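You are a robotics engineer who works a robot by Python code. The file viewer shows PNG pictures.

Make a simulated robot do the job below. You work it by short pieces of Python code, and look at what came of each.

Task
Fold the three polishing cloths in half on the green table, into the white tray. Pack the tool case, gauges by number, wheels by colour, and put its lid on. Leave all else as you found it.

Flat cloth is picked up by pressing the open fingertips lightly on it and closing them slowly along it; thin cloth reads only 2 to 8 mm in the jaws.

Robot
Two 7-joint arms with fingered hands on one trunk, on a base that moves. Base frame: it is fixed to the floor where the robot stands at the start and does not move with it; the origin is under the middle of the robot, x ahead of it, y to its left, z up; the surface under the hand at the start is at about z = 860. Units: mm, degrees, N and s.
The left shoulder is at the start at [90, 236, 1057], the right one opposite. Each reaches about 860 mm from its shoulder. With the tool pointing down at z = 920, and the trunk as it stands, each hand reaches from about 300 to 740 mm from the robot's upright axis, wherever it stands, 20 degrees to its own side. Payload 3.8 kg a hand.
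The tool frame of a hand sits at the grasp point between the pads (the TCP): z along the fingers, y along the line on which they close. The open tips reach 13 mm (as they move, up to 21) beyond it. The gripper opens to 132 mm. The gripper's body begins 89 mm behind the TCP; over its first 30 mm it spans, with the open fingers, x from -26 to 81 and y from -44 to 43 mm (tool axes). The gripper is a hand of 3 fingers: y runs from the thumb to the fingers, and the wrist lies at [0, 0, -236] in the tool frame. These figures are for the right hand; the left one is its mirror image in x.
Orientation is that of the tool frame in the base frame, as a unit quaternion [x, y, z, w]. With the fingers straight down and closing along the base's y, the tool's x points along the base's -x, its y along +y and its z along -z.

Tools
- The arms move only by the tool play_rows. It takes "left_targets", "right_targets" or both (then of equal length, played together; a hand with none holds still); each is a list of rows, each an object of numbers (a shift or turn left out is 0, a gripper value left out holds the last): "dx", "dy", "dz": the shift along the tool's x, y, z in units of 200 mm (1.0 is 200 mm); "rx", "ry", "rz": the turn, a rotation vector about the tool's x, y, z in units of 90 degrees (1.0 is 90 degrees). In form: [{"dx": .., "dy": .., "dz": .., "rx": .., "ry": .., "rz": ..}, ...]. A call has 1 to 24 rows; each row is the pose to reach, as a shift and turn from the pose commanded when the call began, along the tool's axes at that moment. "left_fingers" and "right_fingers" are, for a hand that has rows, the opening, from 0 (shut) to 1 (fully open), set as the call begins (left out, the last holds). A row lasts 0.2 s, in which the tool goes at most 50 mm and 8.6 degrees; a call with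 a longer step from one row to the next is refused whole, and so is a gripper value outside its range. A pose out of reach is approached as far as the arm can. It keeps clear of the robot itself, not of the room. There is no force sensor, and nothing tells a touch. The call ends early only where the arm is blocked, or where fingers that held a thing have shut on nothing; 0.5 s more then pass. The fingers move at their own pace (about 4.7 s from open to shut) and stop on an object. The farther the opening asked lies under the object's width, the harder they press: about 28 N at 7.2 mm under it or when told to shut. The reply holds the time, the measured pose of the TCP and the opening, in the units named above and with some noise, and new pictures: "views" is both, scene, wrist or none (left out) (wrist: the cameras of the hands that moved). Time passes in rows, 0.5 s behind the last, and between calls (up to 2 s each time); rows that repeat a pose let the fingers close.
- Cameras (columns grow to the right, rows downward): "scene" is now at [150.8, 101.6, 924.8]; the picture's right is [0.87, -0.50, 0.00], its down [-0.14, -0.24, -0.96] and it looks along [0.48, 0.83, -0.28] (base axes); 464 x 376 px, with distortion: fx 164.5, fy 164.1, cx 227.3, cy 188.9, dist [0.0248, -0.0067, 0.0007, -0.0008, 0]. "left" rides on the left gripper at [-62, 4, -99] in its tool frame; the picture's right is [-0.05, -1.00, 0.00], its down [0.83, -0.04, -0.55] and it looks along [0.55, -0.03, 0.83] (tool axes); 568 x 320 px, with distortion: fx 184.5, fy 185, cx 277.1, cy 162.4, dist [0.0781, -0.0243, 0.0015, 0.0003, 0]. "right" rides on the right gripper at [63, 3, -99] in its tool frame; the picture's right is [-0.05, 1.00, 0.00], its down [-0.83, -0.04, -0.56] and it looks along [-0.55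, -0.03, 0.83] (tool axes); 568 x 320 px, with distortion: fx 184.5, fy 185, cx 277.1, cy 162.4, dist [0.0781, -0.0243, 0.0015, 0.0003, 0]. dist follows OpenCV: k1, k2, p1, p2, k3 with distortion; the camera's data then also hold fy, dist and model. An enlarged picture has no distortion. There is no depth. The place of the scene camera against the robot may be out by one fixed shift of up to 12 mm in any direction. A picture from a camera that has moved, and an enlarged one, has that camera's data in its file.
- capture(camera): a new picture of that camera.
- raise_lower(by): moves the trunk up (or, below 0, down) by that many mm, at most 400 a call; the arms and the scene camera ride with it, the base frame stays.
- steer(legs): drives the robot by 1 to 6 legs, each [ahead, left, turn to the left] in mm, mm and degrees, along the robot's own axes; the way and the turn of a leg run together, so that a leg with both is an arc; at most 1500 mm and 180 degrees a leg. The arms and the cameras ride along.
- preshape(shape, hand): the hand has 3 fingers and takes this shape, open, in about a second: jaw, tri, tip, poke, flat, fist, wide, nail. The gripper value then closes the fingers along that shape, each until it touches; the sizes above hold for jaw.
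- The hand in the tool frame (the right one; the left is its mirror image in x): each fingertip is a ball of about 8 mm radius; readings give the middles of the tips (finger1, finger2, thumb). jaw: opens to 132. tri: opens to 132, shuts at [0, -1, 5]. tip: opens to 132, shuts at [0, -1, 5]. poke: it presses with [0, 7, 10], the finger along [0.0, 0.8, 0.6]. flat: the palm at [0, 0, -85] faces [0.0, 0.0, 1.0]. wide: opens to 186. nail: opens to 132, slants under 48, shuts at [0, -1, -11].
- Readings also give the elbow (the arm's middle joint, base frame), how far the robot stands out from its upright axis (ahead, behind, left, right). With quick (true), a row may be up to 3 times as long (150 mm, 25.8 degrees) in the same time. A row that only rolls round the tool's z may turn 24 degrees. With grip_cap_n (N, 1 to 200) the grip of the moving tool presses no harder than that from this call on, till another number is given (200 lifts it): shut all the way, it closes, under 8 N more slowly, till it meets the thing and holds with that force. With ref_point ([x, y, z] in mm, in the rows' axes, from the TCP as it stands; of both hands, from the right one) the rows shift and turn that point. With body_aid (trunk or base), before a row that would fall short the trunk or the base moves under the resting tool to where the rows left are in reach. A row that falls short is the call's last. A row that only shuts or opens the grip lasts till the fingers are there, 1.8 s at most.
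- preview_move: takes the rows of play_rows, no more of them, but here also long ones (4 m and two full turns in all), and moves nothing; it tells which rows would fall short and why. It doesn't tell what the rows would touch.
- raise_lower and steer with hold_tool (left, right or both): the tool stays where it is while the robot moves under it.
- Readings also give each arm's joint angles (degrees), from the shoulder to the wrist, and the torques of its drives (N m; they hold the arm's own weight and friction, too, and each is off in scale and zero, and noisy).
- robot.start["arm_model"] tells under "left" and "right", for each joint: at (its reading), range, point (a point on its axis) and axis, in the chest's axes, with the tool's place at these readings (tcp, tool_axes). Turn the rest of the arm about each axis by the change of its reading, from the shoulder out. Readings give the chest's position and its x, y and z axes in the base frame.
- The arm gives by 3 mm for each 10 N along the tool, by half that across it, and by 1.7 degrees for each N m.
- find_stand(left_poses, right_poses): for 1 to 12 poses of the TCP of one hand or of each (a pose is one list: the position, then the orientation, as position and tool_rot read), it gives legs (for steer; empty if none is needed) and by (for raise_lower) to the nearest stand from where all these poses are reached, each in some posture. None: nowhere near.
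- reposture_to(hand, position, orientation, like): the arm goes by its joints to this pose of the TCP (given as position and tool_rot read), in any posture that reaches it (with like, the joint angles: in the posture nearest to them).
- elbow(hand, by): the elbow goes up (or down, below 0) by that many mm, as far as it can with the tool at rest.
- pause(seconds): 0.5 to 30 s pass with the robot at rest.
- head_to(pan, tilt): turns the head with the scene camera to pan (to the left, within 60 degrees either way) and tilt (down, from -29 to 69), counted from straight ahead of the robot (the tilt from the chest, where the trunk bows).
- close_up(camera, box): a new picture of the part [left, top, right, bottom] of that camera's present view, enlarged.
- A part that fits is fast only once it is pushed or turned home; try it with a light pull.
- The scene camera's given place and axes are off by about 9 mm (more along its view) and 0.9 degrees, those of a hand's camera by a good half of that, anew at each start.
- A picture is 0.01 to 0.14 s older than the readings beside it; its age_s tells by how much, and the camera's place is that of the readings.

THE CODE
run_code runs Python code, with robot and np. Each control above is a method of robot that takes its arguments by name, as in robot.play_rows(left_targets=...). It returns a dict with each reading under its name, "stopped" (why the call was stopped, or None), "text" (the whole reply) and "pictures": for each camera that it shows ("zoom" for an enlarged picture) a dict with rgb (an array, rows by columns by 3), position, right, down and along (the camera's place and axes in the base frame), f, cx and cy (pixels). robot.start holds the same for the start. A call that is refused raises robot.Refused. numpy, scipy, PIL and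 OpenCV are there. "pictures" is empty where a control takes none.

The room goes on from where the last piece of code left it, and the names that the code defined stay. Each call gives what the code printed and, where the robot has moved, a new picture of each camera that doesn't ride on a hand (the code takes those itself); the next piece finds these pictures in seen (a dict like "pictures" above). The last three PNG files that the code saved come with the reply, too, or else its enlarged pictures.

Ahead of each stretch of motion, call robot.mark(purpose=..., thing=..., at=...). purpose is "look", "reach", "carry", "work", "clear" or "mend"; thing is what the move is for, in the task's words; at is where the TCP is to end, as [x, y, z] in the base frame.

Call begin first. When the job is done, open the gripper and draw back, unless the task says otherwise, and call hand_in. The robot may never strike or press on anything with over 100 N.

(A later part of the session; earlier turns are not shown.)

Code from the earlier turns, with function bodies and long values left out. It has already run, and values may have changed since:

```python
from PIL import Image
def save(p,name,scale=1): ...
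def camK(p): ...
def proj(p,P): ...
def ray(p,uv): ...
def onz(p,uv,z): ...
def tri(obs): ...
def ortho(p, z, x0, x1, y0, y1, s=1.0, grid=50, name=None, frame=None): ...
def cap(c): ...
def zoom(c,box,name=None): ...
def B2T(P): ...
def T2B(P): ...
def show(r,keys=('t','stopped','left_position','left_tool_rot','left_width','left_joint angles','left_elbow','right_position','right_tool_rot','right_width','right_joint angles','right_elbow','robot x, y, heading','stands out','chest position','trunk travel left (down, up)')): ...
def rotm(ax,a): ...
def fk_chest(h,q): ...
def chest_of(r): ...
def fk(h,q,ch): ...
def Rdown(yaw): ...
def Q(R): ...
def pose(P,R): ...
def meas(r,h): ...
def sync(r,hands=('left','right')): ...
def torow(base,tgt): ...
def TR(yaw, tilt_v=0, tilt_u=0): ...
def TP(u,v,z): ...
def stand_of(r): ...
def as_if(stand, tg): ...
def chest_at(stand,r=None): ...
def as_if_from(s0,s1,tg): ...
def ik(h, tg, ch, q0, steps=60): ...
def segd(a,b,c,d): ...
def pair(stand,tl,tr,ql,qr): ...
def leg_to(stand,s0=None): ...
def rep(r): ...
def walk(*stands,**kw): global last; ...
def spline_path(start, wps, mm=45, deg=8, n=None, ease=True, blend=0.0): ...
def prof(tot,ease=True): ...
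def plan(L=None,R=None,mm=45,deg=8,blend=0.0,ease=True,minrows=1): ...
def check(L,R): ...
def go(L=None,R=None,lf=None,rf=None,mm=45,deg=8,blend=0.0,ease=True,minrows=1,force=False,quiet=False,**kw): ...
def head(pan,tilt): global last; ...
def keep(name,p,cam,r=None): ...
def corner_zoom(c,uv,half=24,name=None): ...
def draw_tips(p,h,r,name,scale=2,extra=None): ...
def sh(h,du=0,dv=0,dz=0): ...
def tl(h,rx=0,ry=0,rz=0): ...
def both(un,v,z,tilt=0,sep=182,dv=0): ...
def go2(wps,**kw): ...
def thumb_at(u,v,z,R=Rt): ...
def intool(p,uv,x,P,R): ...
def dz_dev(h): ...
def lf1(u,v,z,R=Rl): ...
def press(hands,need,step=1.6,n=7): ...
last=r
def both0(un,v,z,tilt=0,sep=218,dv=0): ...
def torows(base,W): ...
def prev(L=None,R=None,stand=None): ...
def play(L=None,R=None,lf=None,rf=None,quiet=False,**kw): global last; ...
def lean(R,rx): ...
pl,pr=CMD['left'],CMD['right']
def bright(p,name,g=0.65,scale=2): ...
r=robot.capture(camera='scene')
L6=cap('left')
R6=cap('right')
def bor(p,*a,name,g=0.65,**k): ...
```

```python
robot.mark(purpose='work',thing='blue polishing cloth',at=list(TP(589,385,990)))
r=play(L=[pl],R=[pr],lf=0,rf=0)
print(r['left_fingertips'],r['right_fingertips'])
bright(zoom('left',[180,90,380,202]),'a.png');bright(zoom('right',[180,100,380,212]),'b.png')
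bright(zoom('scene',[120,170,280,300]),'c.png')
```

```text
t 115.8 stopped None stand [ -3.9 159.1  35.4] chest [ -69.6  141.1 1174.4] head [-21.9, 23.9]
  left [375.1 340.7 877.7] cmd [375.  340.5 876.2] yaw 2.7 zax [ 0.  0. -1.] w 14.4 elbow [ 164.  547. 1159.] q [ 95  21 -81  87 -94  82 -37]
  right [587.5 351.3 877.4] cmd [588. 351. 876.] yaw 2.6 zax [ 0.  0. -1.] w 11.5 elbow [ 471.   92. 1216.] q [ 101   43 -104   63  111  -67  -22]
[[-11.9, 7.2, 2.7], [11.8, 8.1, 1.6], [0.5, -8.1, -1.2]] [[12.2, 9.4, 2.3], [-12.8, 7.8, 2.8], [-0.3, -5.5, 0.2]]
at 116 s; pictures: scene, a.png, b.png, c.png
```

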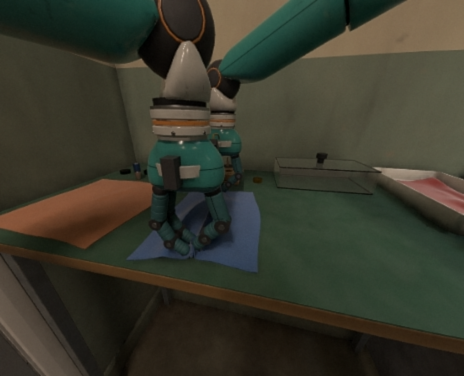

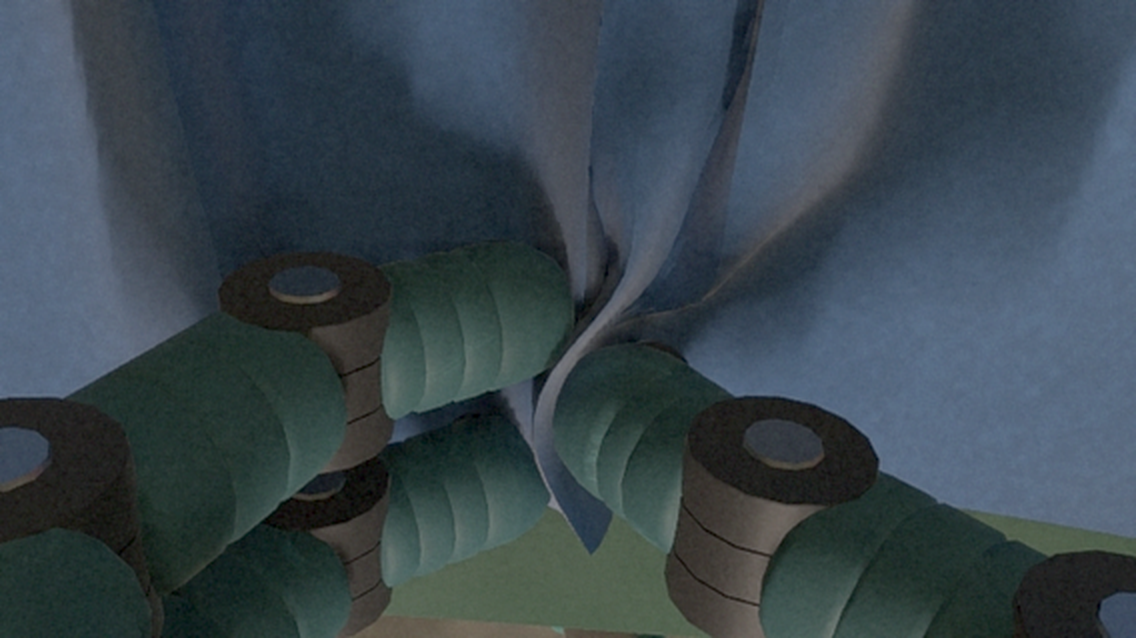

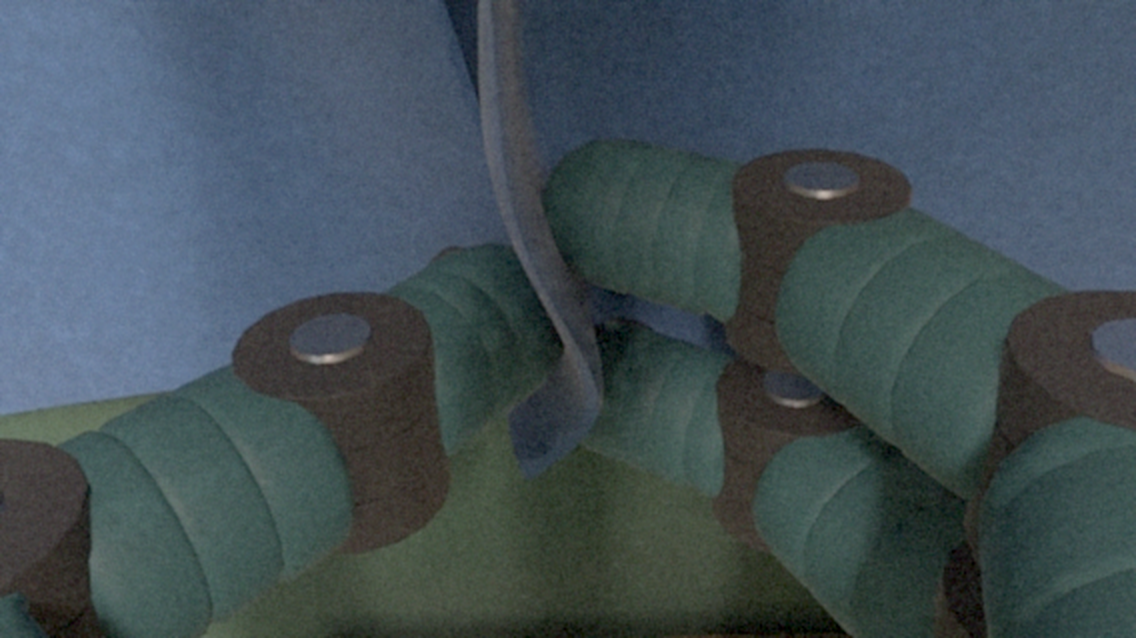

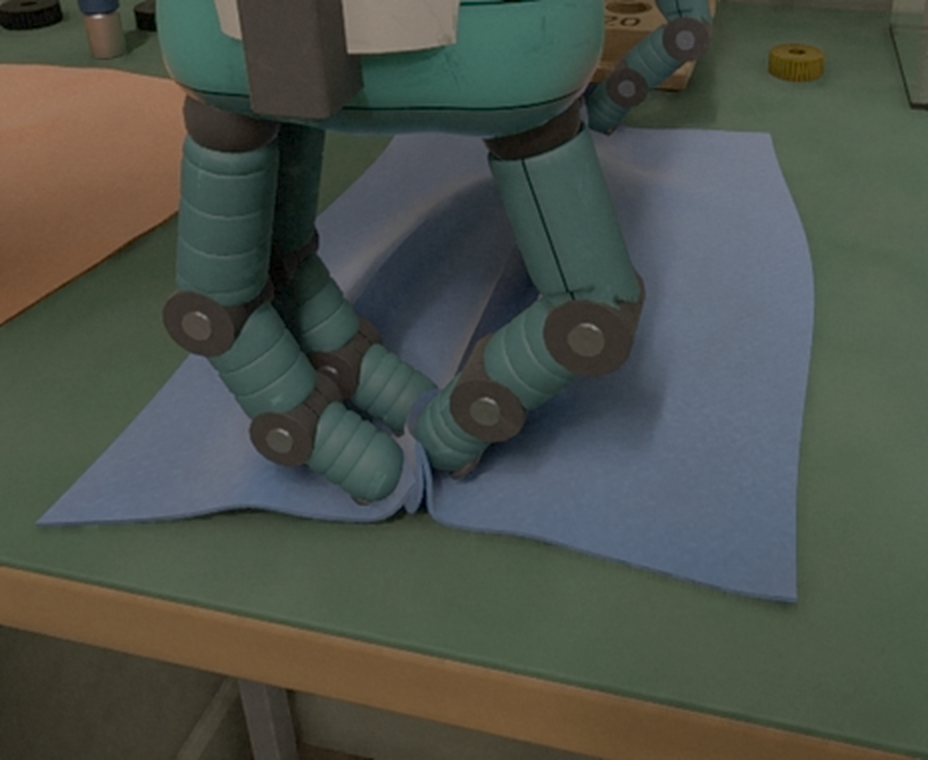

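```python
SEP=214
def go0(wps,**kw):
    W=[both0(w[0],w[1],w[2],w[3] if len(w)>3 else 0,SEP,w[4] if len(w)>4 else 0) for w in wps]
    return go(L=[w[0] for w in W],R=[w[1] for w in W],**kw)
robot.mark(purpose='work',thing='blue polishing cloth',at=list(TP(589,235,900)))
r=go0([(375,347,930,0,5),(375,348,985,0,0)],mm=20,blend=0.5)
bright(zoom('scene',[100,120,300,290]),'a.png')
r=go0([(375,325,962,4),(375,280,930,8),(375,235,900,8)],mm=20,blend=1)
bright(zoom('scene',[160,150,340,300]),'b.png')
bor(cap('left'),866,310,480,190,400,4,10,name='c.png')
```

```text
t 117.6 stopped None stand [ -3.9 159.1  35.4] chest [ -69.2  141.2 1174.3] head [-21.9, 23.9]
  left [374.8 348.1 985.7] cmd [375. 348. 985.] yaw 0.0 zax [-0.  0. -1.] w 9.6 elbow [ 159.  555. 1218.] q [103  25 -74  89 -85  90 -40]
  right [588.4 347.8 984.9] cmd [589. 348. 985.] yaw 0.0 zax [-0.  0. -1.] w 7.8 elbow [ 463.   82. 1276.] q [ 111   47 -104   65  116  -77  -20]
t 120.3 stopped None stand [ -3.9 159.1  35.4] chest [ -69.1  141.3 1174.1] head [-21.9, 23.9]
  left [375.1 234.9 900.2] cmd [375. 235. 900.] yaw 0.1 zax [ 0.   0.1 -1. ] w 9.6 elbow [ 208.  445. 1181.] q [104   3 -82  79 -93  88 -28]
  right [588.8 234.6 900.2] cmd [589. 235. 900.] yaw -0.0 zax [ 0.   0.1 -1. ] w 7.8 elbow [ 479.  -48. 1256.] q [ 102   69 -107   91  108  -57  -19]
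at 120 s; pictures: scene, a.png, b.png, c.png
```

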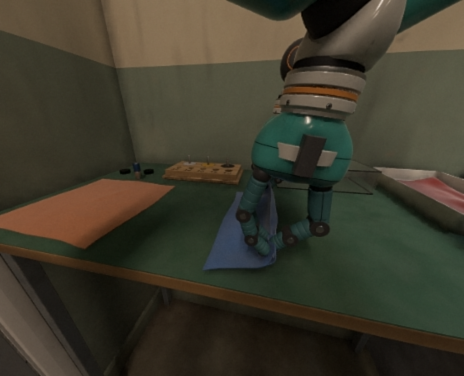

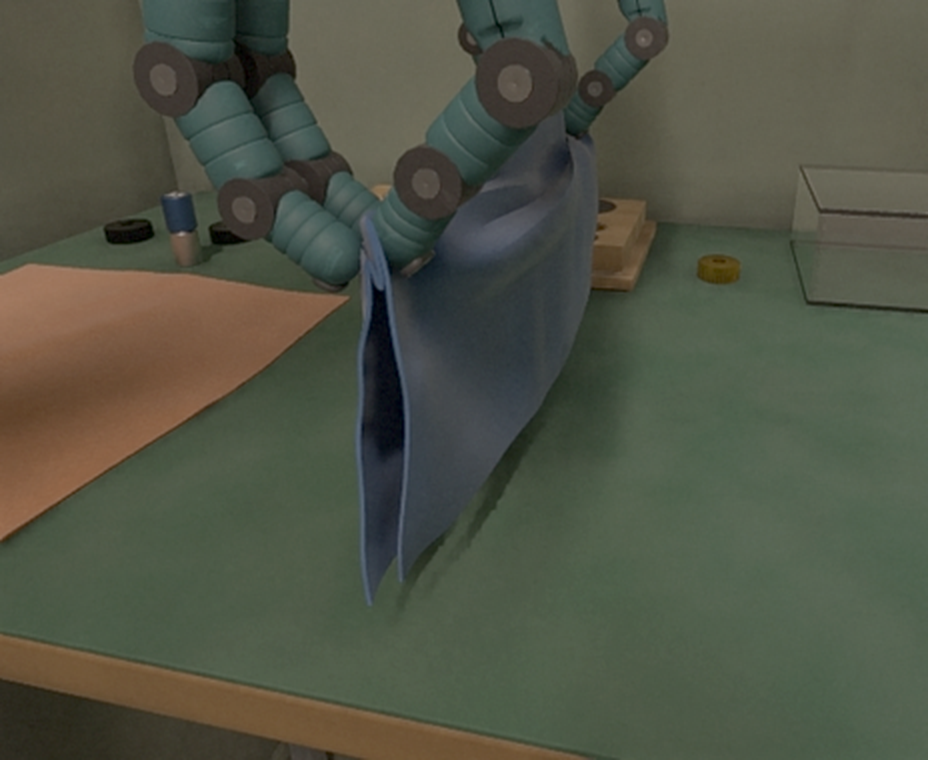

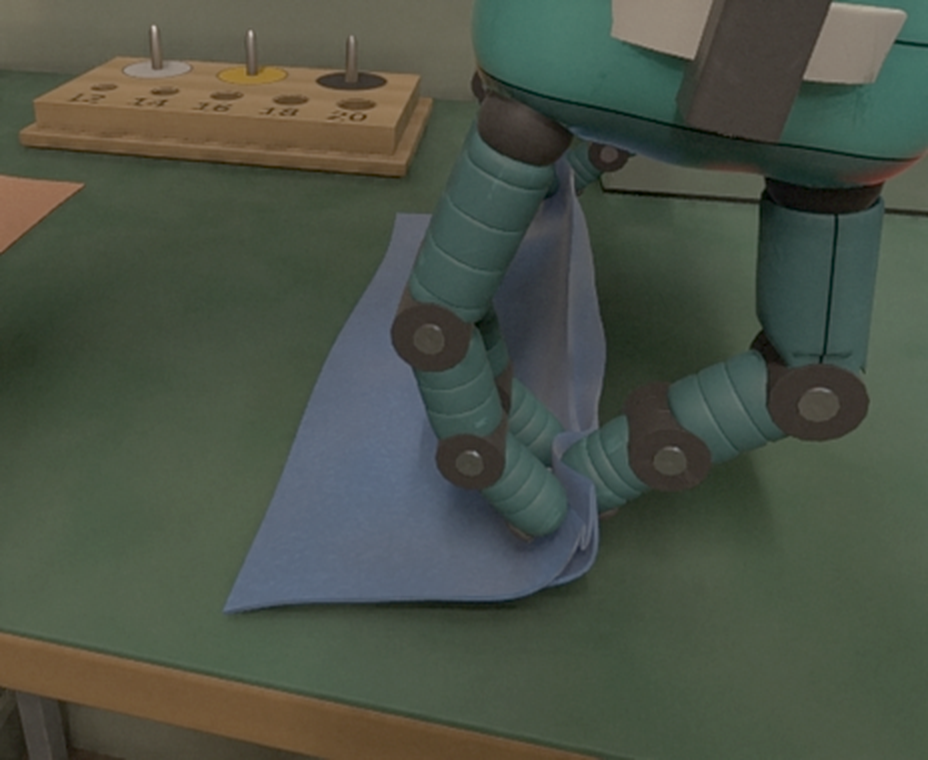

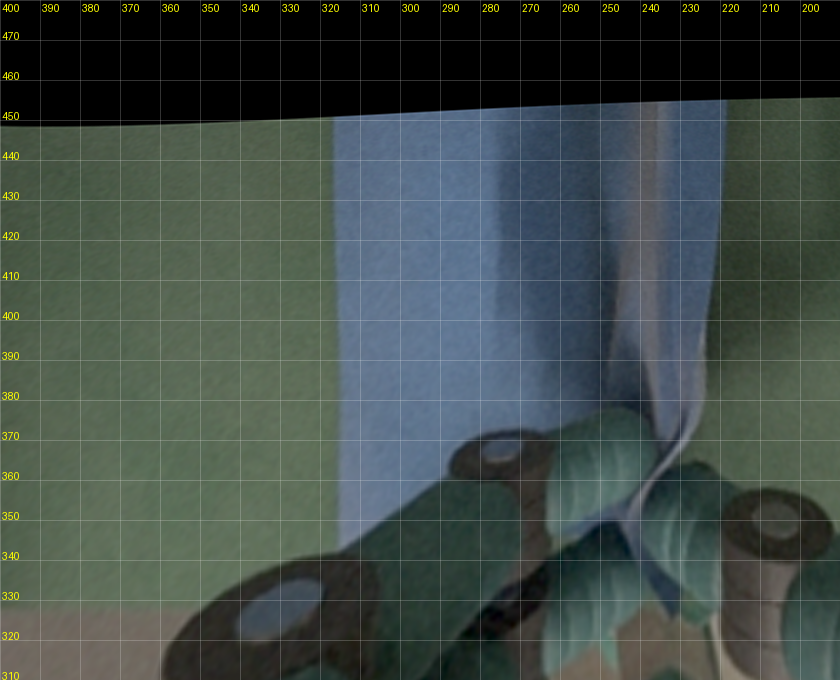

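```python
robot.mark(purpose='carry',thing='blue polishing cloth',at=list(TP(762,-192,905)))
r=go0([(385,300,985,10),(448,355,1078,18)],mm=32,blend=2)
r=walk((76,-252,35))
save(cap('scene'),'c.png',2)
```

```text
t 122.6 stopped None stand [ -3.9 159.1  35.4] chest [ -69.3  140.8 1174.6] head [-21.9, 23.9]
  left [ 447.4  354.7 1078.5] cmd [ 448.  355. 1078.] yaw 0.0 zax [ 0.   0.3 -1. ] w 9.6 elbow [ 196.  444. 1281.] q [120   9 -77  57 -87 103 -54]
  right [ 660.9  354.8 1077.7] cmd [ 662.  355. 1078.] yaw 0.1 zax [-0.   0.3 -0.9] w 7.8 elbow [ 468.   54. 1281.] q [110  52 -93  50 121 -77 -36]
t 126.9 stopped None stand [  84.  -257.1   35. ] chest [ 173.8 -208.9 1174.6] head [-21.9, 23.9]
  left [ 532.8  -65.8 1078.4] cmd [ 532.8  -65.8 1078.4] yaw -0.4 zax [ 0.   0.3 -1. ] w 9.6 elbow [ 282.   24. 1281.] q [120   9 -77  57 -87 103 -54]
  right [ 745.9  -68.1 1077.6] cmd [ 745.9  -68.1 1077.6] yaw -0.2 zax [ 0.   0.3 -0.9] w 7.8 elbow [ 551. -367. 1281.] q [110  52 -93  50 121 -77 -36]
at 127 s; pictures: scene, c.png
```

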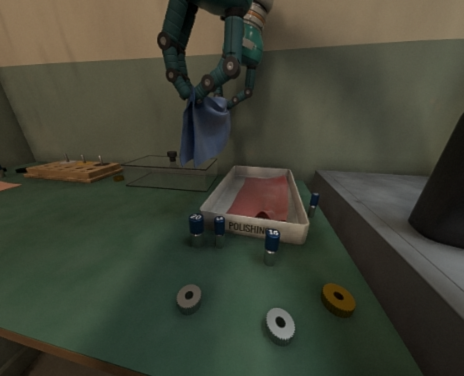

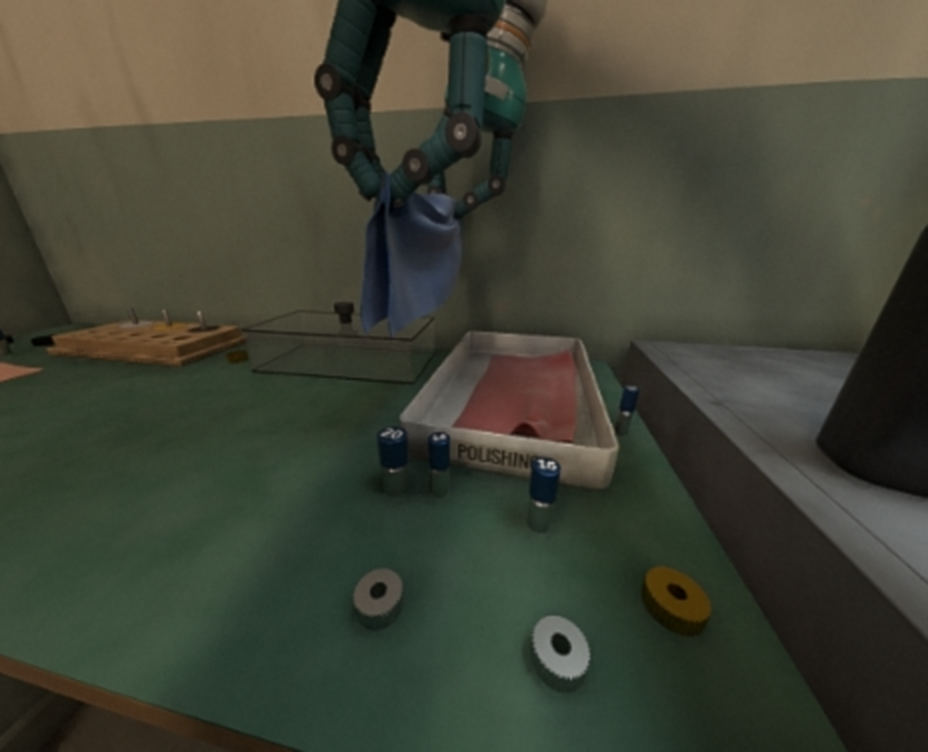

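```python
r=go0([(545,-58,1015,15,-5),(548,-64,995,14,-7),(548,-112,978,12,-7)],mm=22,blend=0.7)
bright(zoom('scene',[130,90,350,270]),'c.png',0.8)
bright(cap('right'),'b.png',0.8)
```

```text
t 129.4 stopped None stand [  84.  -257.3   35. ] chest [ 173.6 -208.7 1174.5] head [-21.9, 23.9]
  left [ 547.5 -111.8  977.9] cmd [ 548. -112.  978.] yaw 0.3 zax [ 0.   0.2 -1. ] w 9.6 elbow [ 297.    1. 1222.] q [112   1 -80  52 -90  94 -51]
  right [ 761.7 -118.9  978.3] cmd [ 762. -119.  978.] yaw -0.3 zax [ 0.   0.2 -1. ] w 7.8 elbow [ 564. -390. 1243.] q [102  55 -96  55 117 -72 -38]
at 129 s; pictures: scene, c.png, b.png
```

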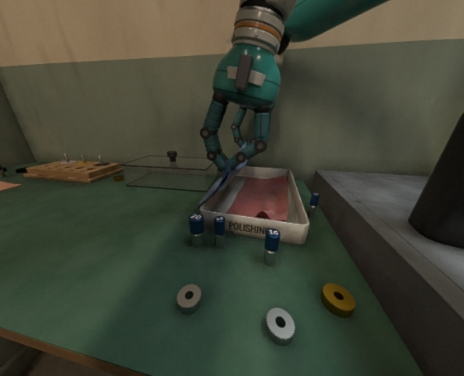

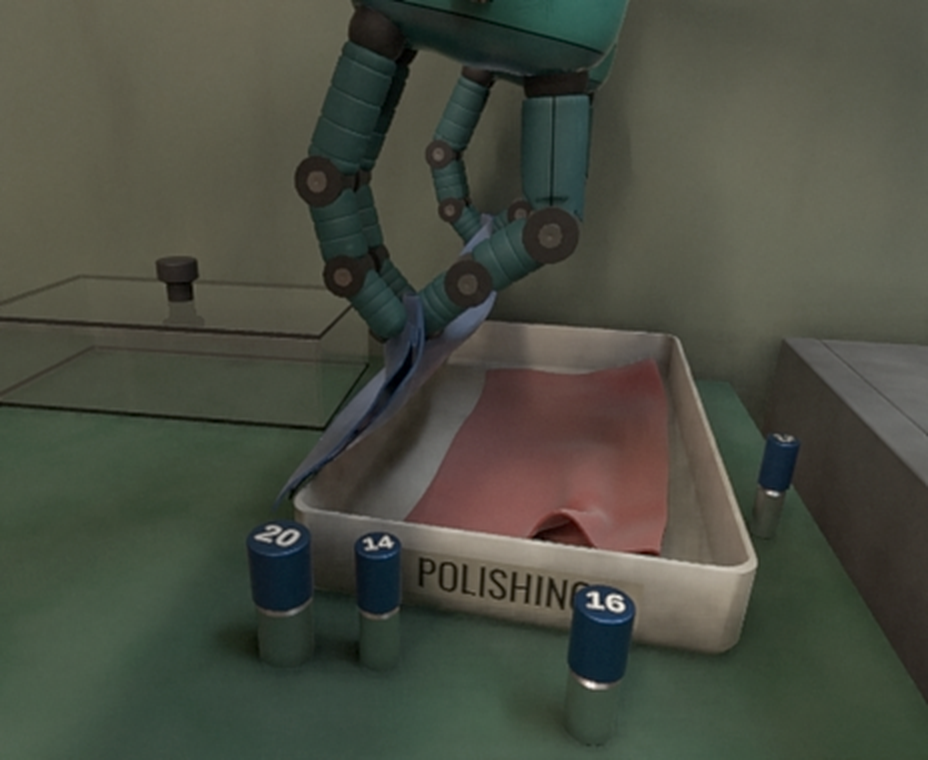

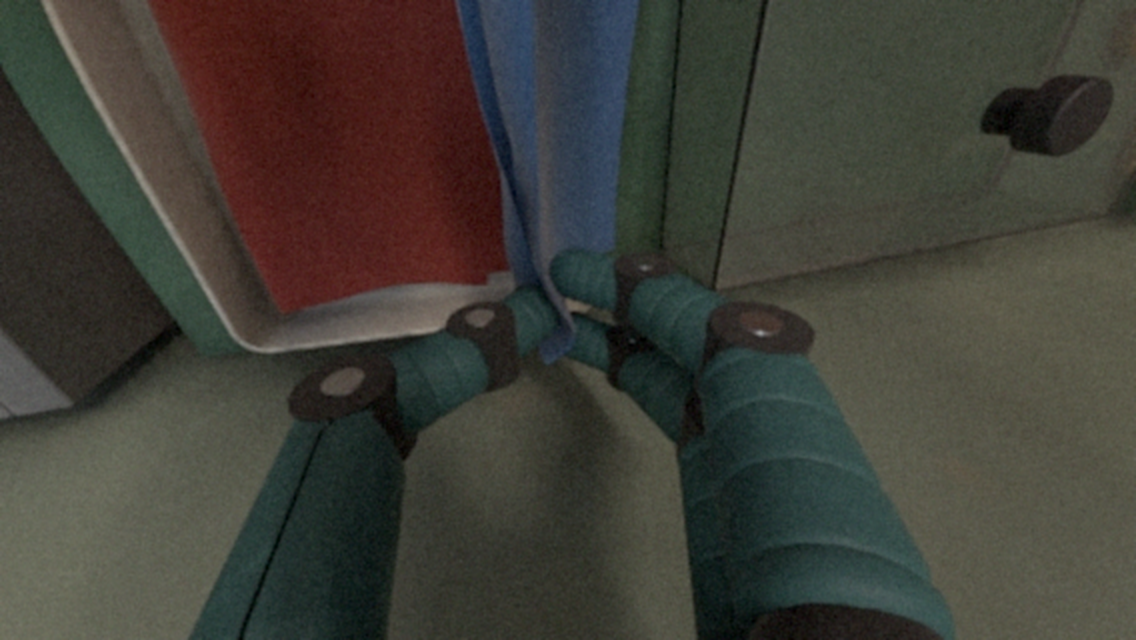

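```python
r=go0([(548,-158,945,8,-7),(548,-184,912,5,-7),(548,-186,903,5,-7)],mm=16,blend=0.7)
bright(zoom('scene',[160,120,340,266]),'a.png',0.8)
robot.mark(purpose='clear',thing='blue polishing cloth',at=list(TP(735,-170,990)))
W=[both0(548,-186,903,5,SEP,-7)]*3+[both0(548,-189,906,4,SEP,-7),both0(548,-195,912,3,SEP,-7),both0(548,-200,921,2,SEP,-7),both0(546,-198,940,0,SEP,-7),both0(538,-183,968,0,SEP,-7),both0(525,-165,990,0,SEP,-7)]
r=play(L=[w[0] for w in W],R=[w[1] for w in W],lf=0.19,rf=0.19)
bright(zoom('scene',[190,155,320,260]),'b.png',0.8)
bor(cap('right'),872,620,830,-280,-50,3,25,name='c.png')
```

```text
t 131.5 stopped None stand [  84.  -257.3   35. ] chest [ 173.8 -208.8 1174.6] head [-21.9, 23.9]
  left [ 548.1 -185.8  902.7] cmd [ 548. -186.  903.] yaw -0.0 zax [ 0.   0.1 -1. ] w 9.6 elbow [ 300.  -43. 1174.] q [106  -9 -80  44 -90  86 -50]
  right [ 762.  -193.6  902.7] cmd [ 762. -193.  903.] yaw -0.2 zax [ 0.   0.1 -1. ] w 7.8 elbow [ 569. -426. 1223.] q [  96   60 -101   63  113  -67  -38]
t 134.4 stopped None stand [  84.  -257.2   35. ] chest [ 173.5 -208.8 1174.7] head [-21.9, 23.9]
  left [ 524.2 -164.6  989.7] cmd [ 525. -165.  990.] yaw -0.2 zax [ 0.  0. -1.] w 25.5 elbow [ 293.   23. 1220.] q [110   5 -73  62 -85  91 -45]
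  right [ 738.3 -171.7  989.9] cmd [ 739. -172.  990.] yaw -0.1 zax [ 0. -0. -1.] w 24.8 elbow [ 560. -408. 1269.] q [ 107   59 -101   64  113  -80  -32]
at 134 s; pictures: scene, a.png, b.png, c.png
```

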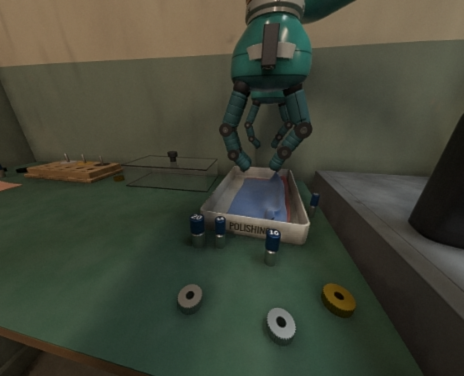

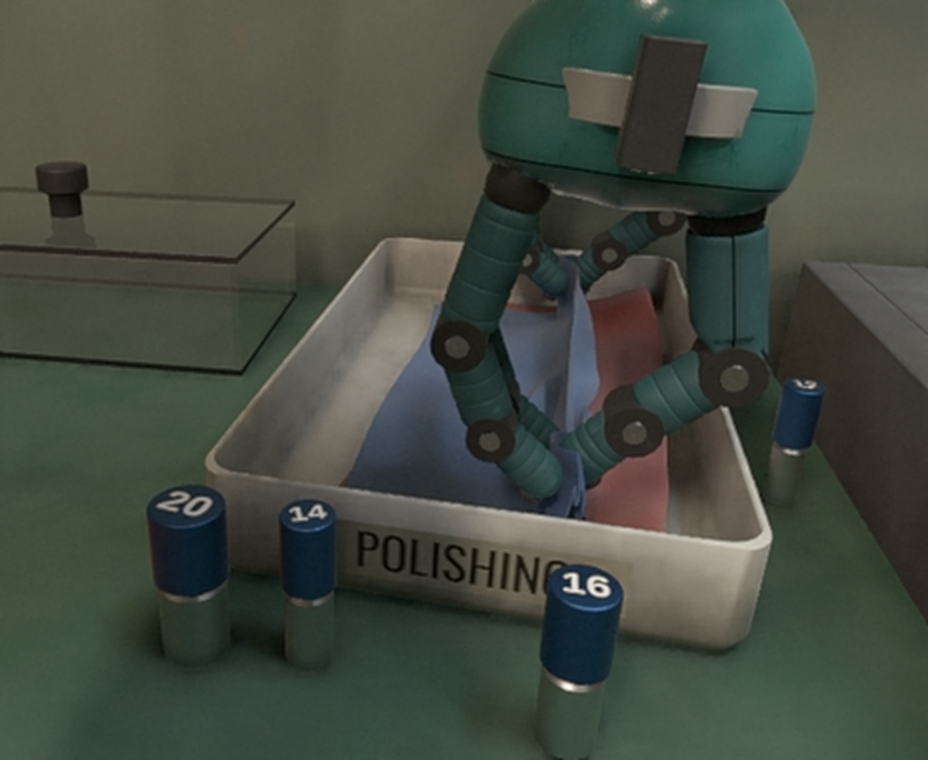

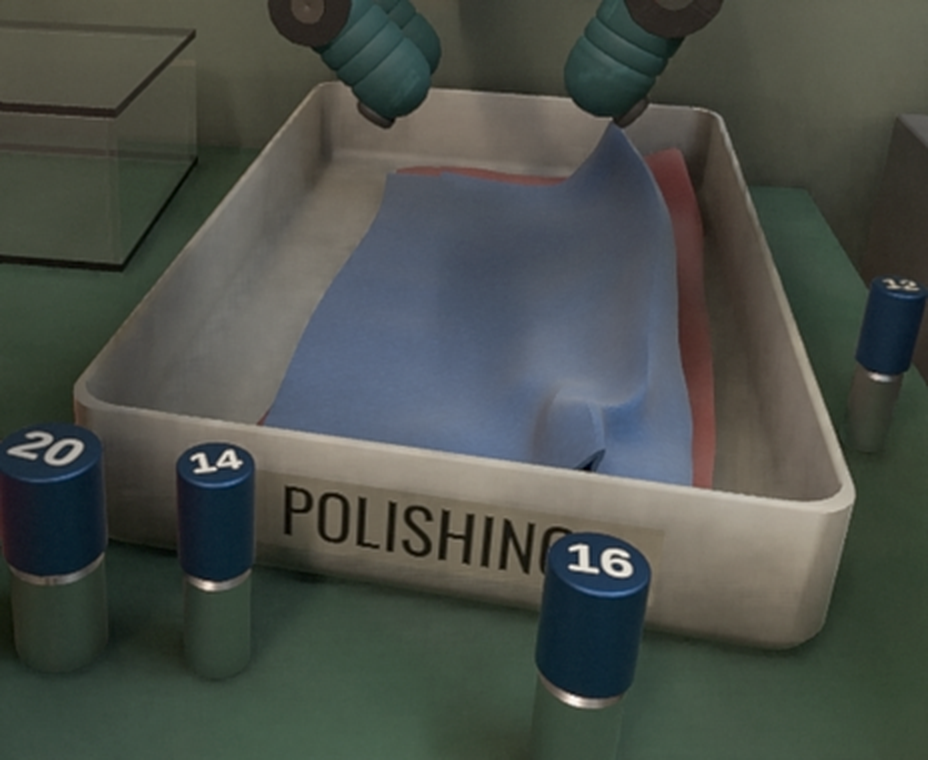

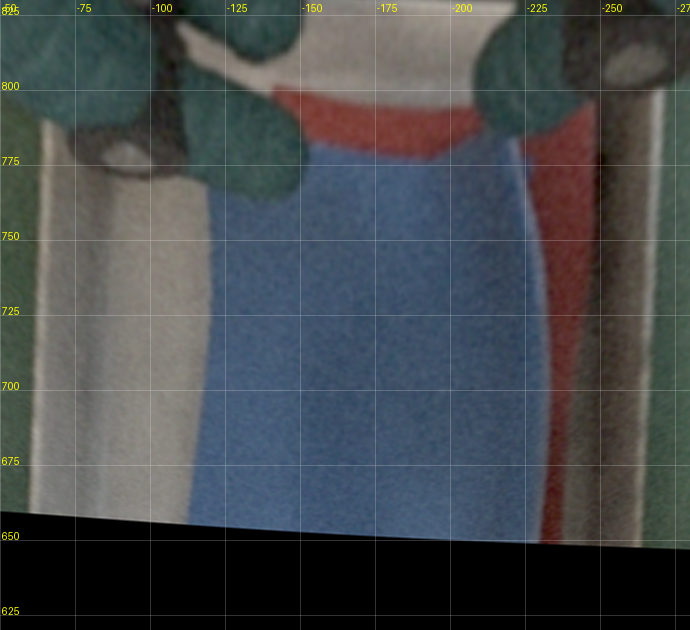

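```python
bright(zoom('scene',[235,168,295,217]),'a.png',0.7)
bright(zoom('left',[160,30,400,165]),'b.png',0.8)
bright(zoom('right',[220,80,380,170]),'c.png',0.7)
```

```text
at 134 s; pictures: a.png, b.png, c.png
```

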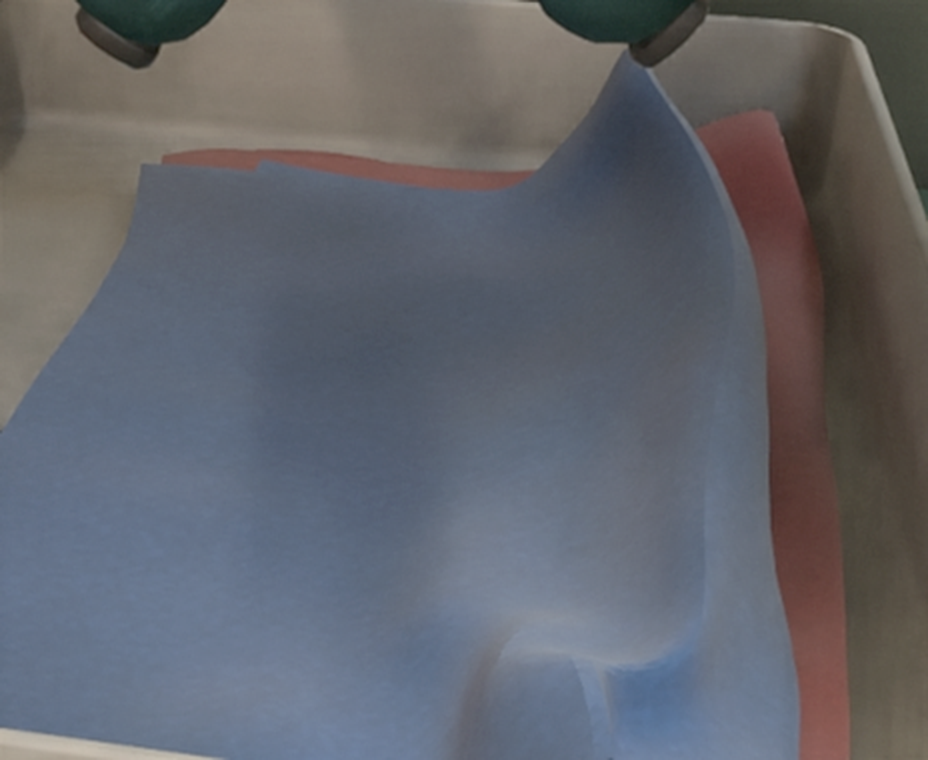

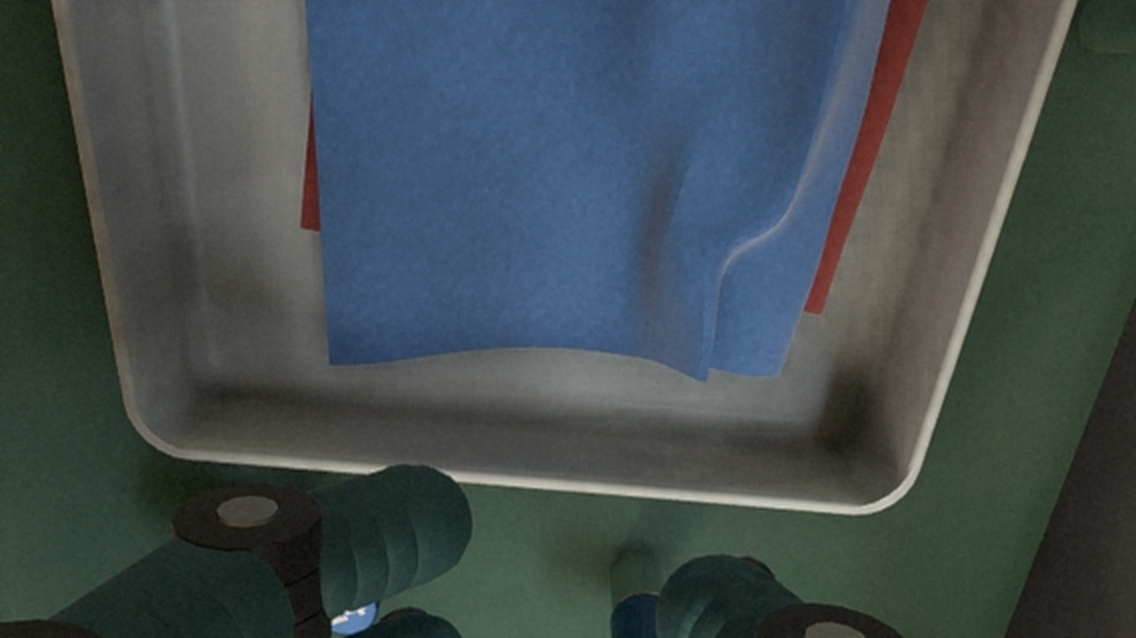

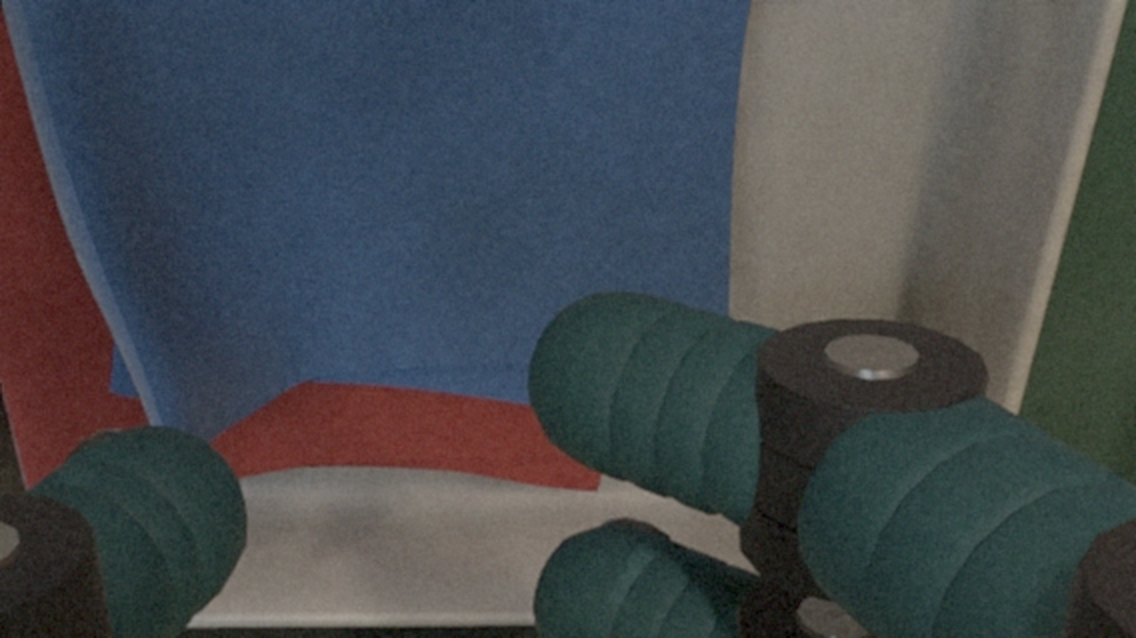

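```python
robot.mark(purpose='work',thing='blue polishing cloth',at=list(TP(768,-218,894)))
r=go(R=[(TP(764,-176,925),TR(0)),(TP(768,-184,897),TR(0))],rf=0,mm=22,blend=0.7)
r=go(R=[(TP(768,-217,894),TR(0))],mm=8)
bright(zoom('scene',[235,160,305,217]),'a.png',0.7)
robot.mark(purpose='clear',thing='blue polishing cloth',at=list(TP(725,-172,1000)))
r=go(R=[(TP(767,-216,925),TR(0)),(TP(730,-172,1000),TR(0))],rf=0.42,mm=30,blend=0.5)
bright(zoom('scene',[235,168,295,217]),'b.png',0.7)
bor(cap('right'),872,620,830,-280,-50,3,25,name='c.png')
```

```text
t 136.0 stopped None stand [  84.  -257.4   35. ] chest [ 173.8 -208.8 1174.7] head [-21.9, 23.9]
  left [ 524.8 -165.1  989.7] cmd [ 525. -165.  990.] yaw -0.2 zax [ 0.  0. -1.] w 25.5 elbow [ 292.   22. 1220.] q [110   5 -73  62 -85  91 -46]
  right [ 768.  -184.5  897. ] cmd [ 768. -184.  897.] yaw -0.1 zax [ 0. -0. -1.] w 0.0 elbow [ 567. -392. 1215.] q [  97   54 -102   55  113  -72  -38]
t 137.6 stopped None stand [  84.  -257.4   35. ] chest [ 173.7 -208.9 1174.7] head [-21.9, 23.9]
  left [ 524.8 -164.9  989.7] cmd [ 525. -165.  990.] yaw -0.2 zax [ 0.  0. -1.] w 25.5 elbow [ 293.   23. 1220.] q [110   5 -73  62 -85  91 -46]
  right [ 768.  -217.1  894.5] cmd [ 768. -217.  894.] yaw -0.1 zax [ 0. -0. -1.] w 0.0 elbow [ 569. -422. 1220.] q [  96   59 -102   61  111  -70  -38]
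t 139.3 stopped None stand [  84.  -257.4   35. ] chest [ 173.8 -209.  1174.8] head [-21.9, 23.9]
  left [ 524.8 -165.1  989.5] cmd [ 525. -165.  990.] yaw -0.2 zax [ 0.  0. -1.] w 25.5 elbow [ 292.   23. 1220.] q [110   5 -73  62 -85  91 -46]
  right [ 730.  -171.8 1000.1] cmd [ 730. -172. 1000.] yaw -0.2 zax [ 0.  0. -1.] w 54.4 elbow [ 559. -414. 1275.] q [ 108   60 -100   67  112  -80  -30]
at 139 s; pictures: scene, a.png, b.png, c.png
```

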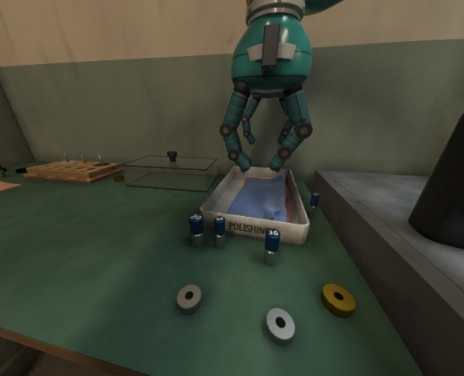

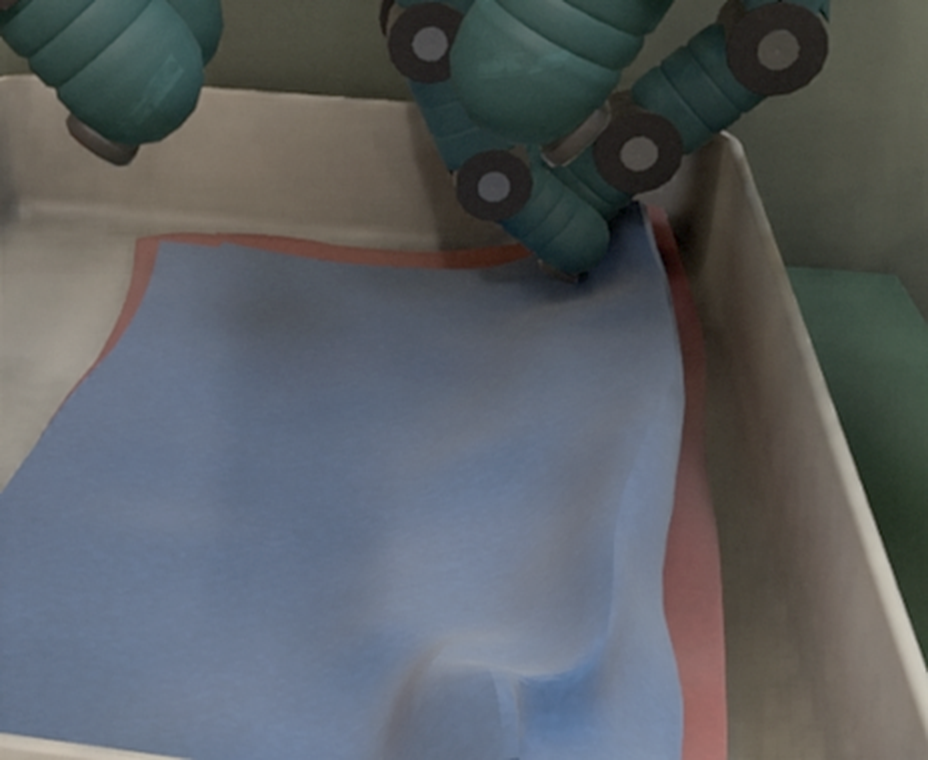

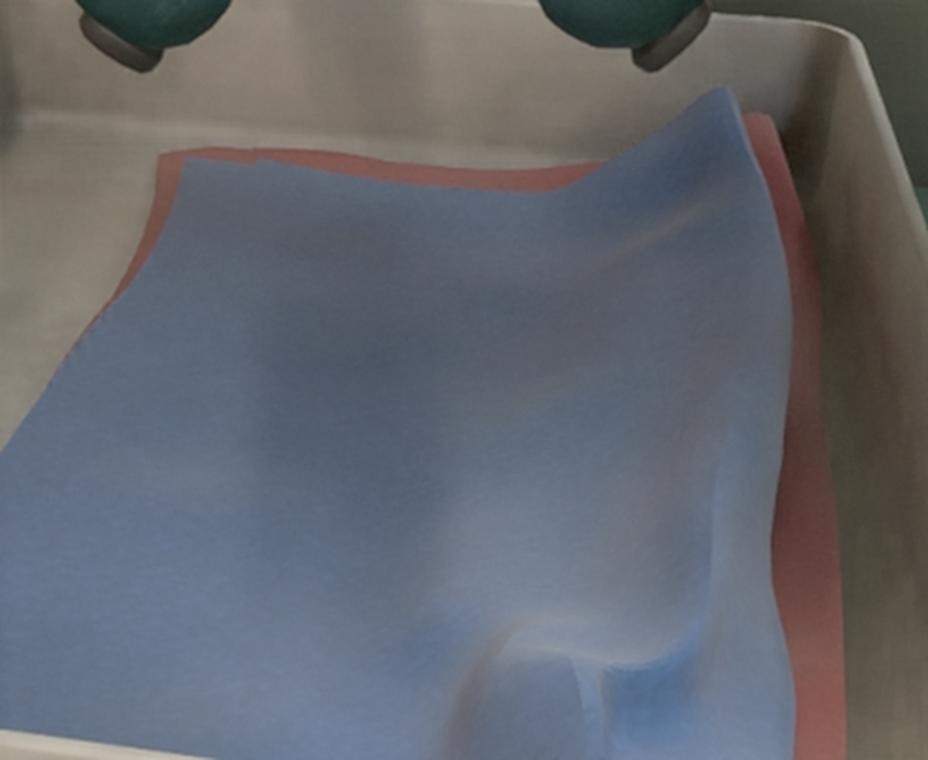

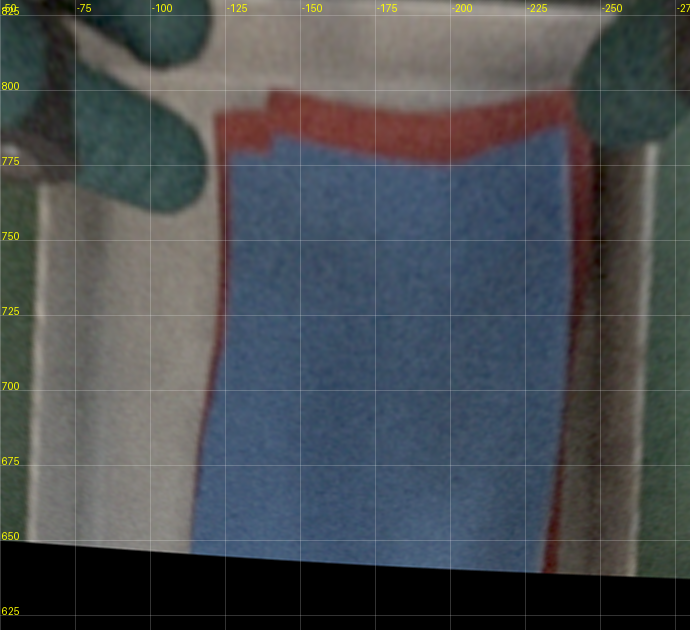

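```python
robot.mark(purpose='reach',thing='orange polishing cloth',at=list(TP(582,620,965)))
r=walk((-20,305,58))
S7=keep('S7',cap('scene'),'scene');save(S7,'c.png',2)
pair(stand_of(last),(TP(365,625,878),TR(0)),(TP(582,620,878),TR(0)),last['left_joint angles'],last['right_joint angles'])
PL,PR=plan(L=[(TP(365,625,965),TR(0)),(TP(365,625,878),TR(0))],R=[(TP(582,620,965),TR(0)),(TP(582,620,878),TR(0))]);print(check(PL,PR))
```

```text
t 144.0 stopped None stand [-30.  299.1  58.1] chest [-146.2  254.8 1174.9] head [-21.9, 23.9]
  left [344.2 554.4 989.9] cmd [344.2 554.4 989.9] yaw 22.6 zax [-0.  0. -1.] w 25.5 elbow [  57.  638. 1220.] q [110   5 -73  62 -85  91 -46]
  right [ 536.   627.9 1000.3] cmd [ 536.   627.9 1000.3] yaw 22.7 zax [ 0.  0. -1.] w 54.4 elbow [ 472.  339. 1275.] q [ 108   60 -100   67  112  -80  -30]
  left err 0 [100.  -3. -79.  40. -90.  82. -86.] elbow [  69.  617. 1154.]
  right err 0 [  95.   54. -103.   55.  113.  -70.  -17.] elbow [ 475.  357. 1207.]
  min arm-arm 204
(True, ['every row is in reach'])
at 144 s; pictures: scene, c.png
```

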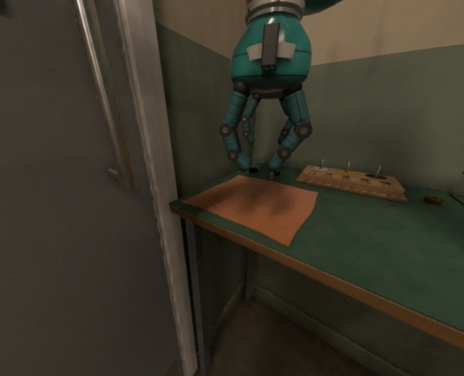

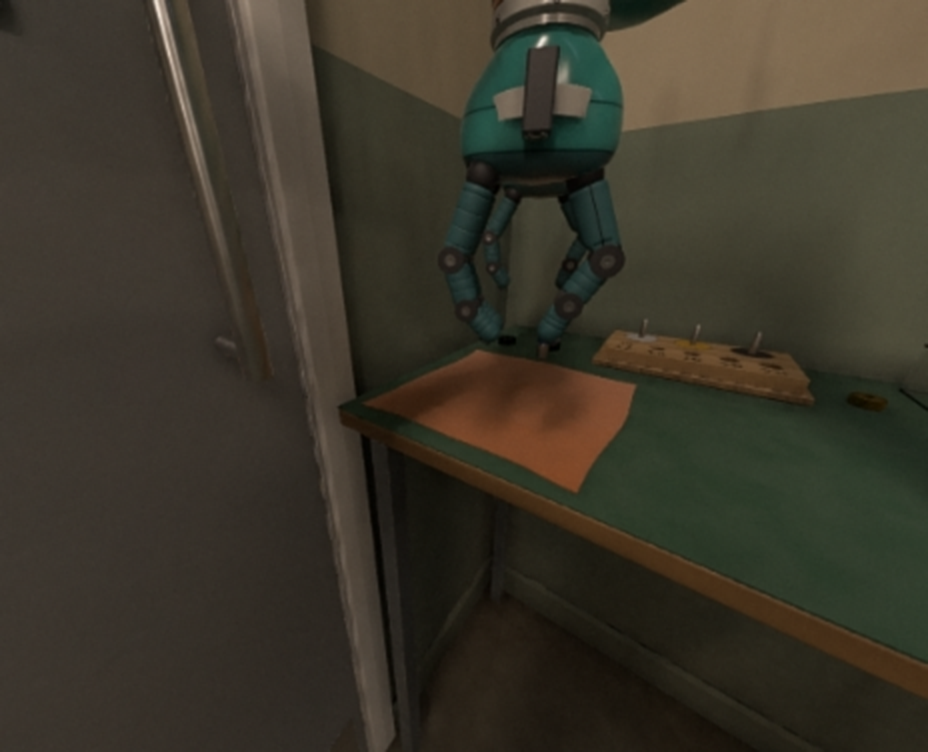

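```python
r=go(L=[(TP(366,624,965),TR(0))],R=[(TP(575,620,965),TR(0))],lf=0.43,rf=0.43,mm=25)
L8=keep('L8',cap('left'),'left');R8=keep('R8',cap('right'),'right')
bor(L8,864,310,480,470,790,3,10,name='a.png')
bor(R8,864,500,740,470,790,3,10,name='b.png')
bright(zoom('right',[200,100,380,202]),'c.png')
```

```text
t 145.5 stopped None stand [-30.1 299.3  58.1] chest [-146.6  255.2 1174.7] head [-21.9, 23.9]
  left [365.2 624.6 964.5] cmd [366. 624. 965.] yaw -0.1 zax [ 0. -0. -1.] w 55.9 elbow [  66.  627. 1203.] q [108   1 -75  44 -86  89 -84]
  right [574.6 620.5 964.5] cmd [575. 620. 965.] yaw 0.3 zax [-0.  0. -1.] w 56.2 elbow [ 476.  343. 1251.] q [ 103   59 -101   59  113  -78  -15]
at 145 s; pictures: scene, a.png, b.png, c.png
```

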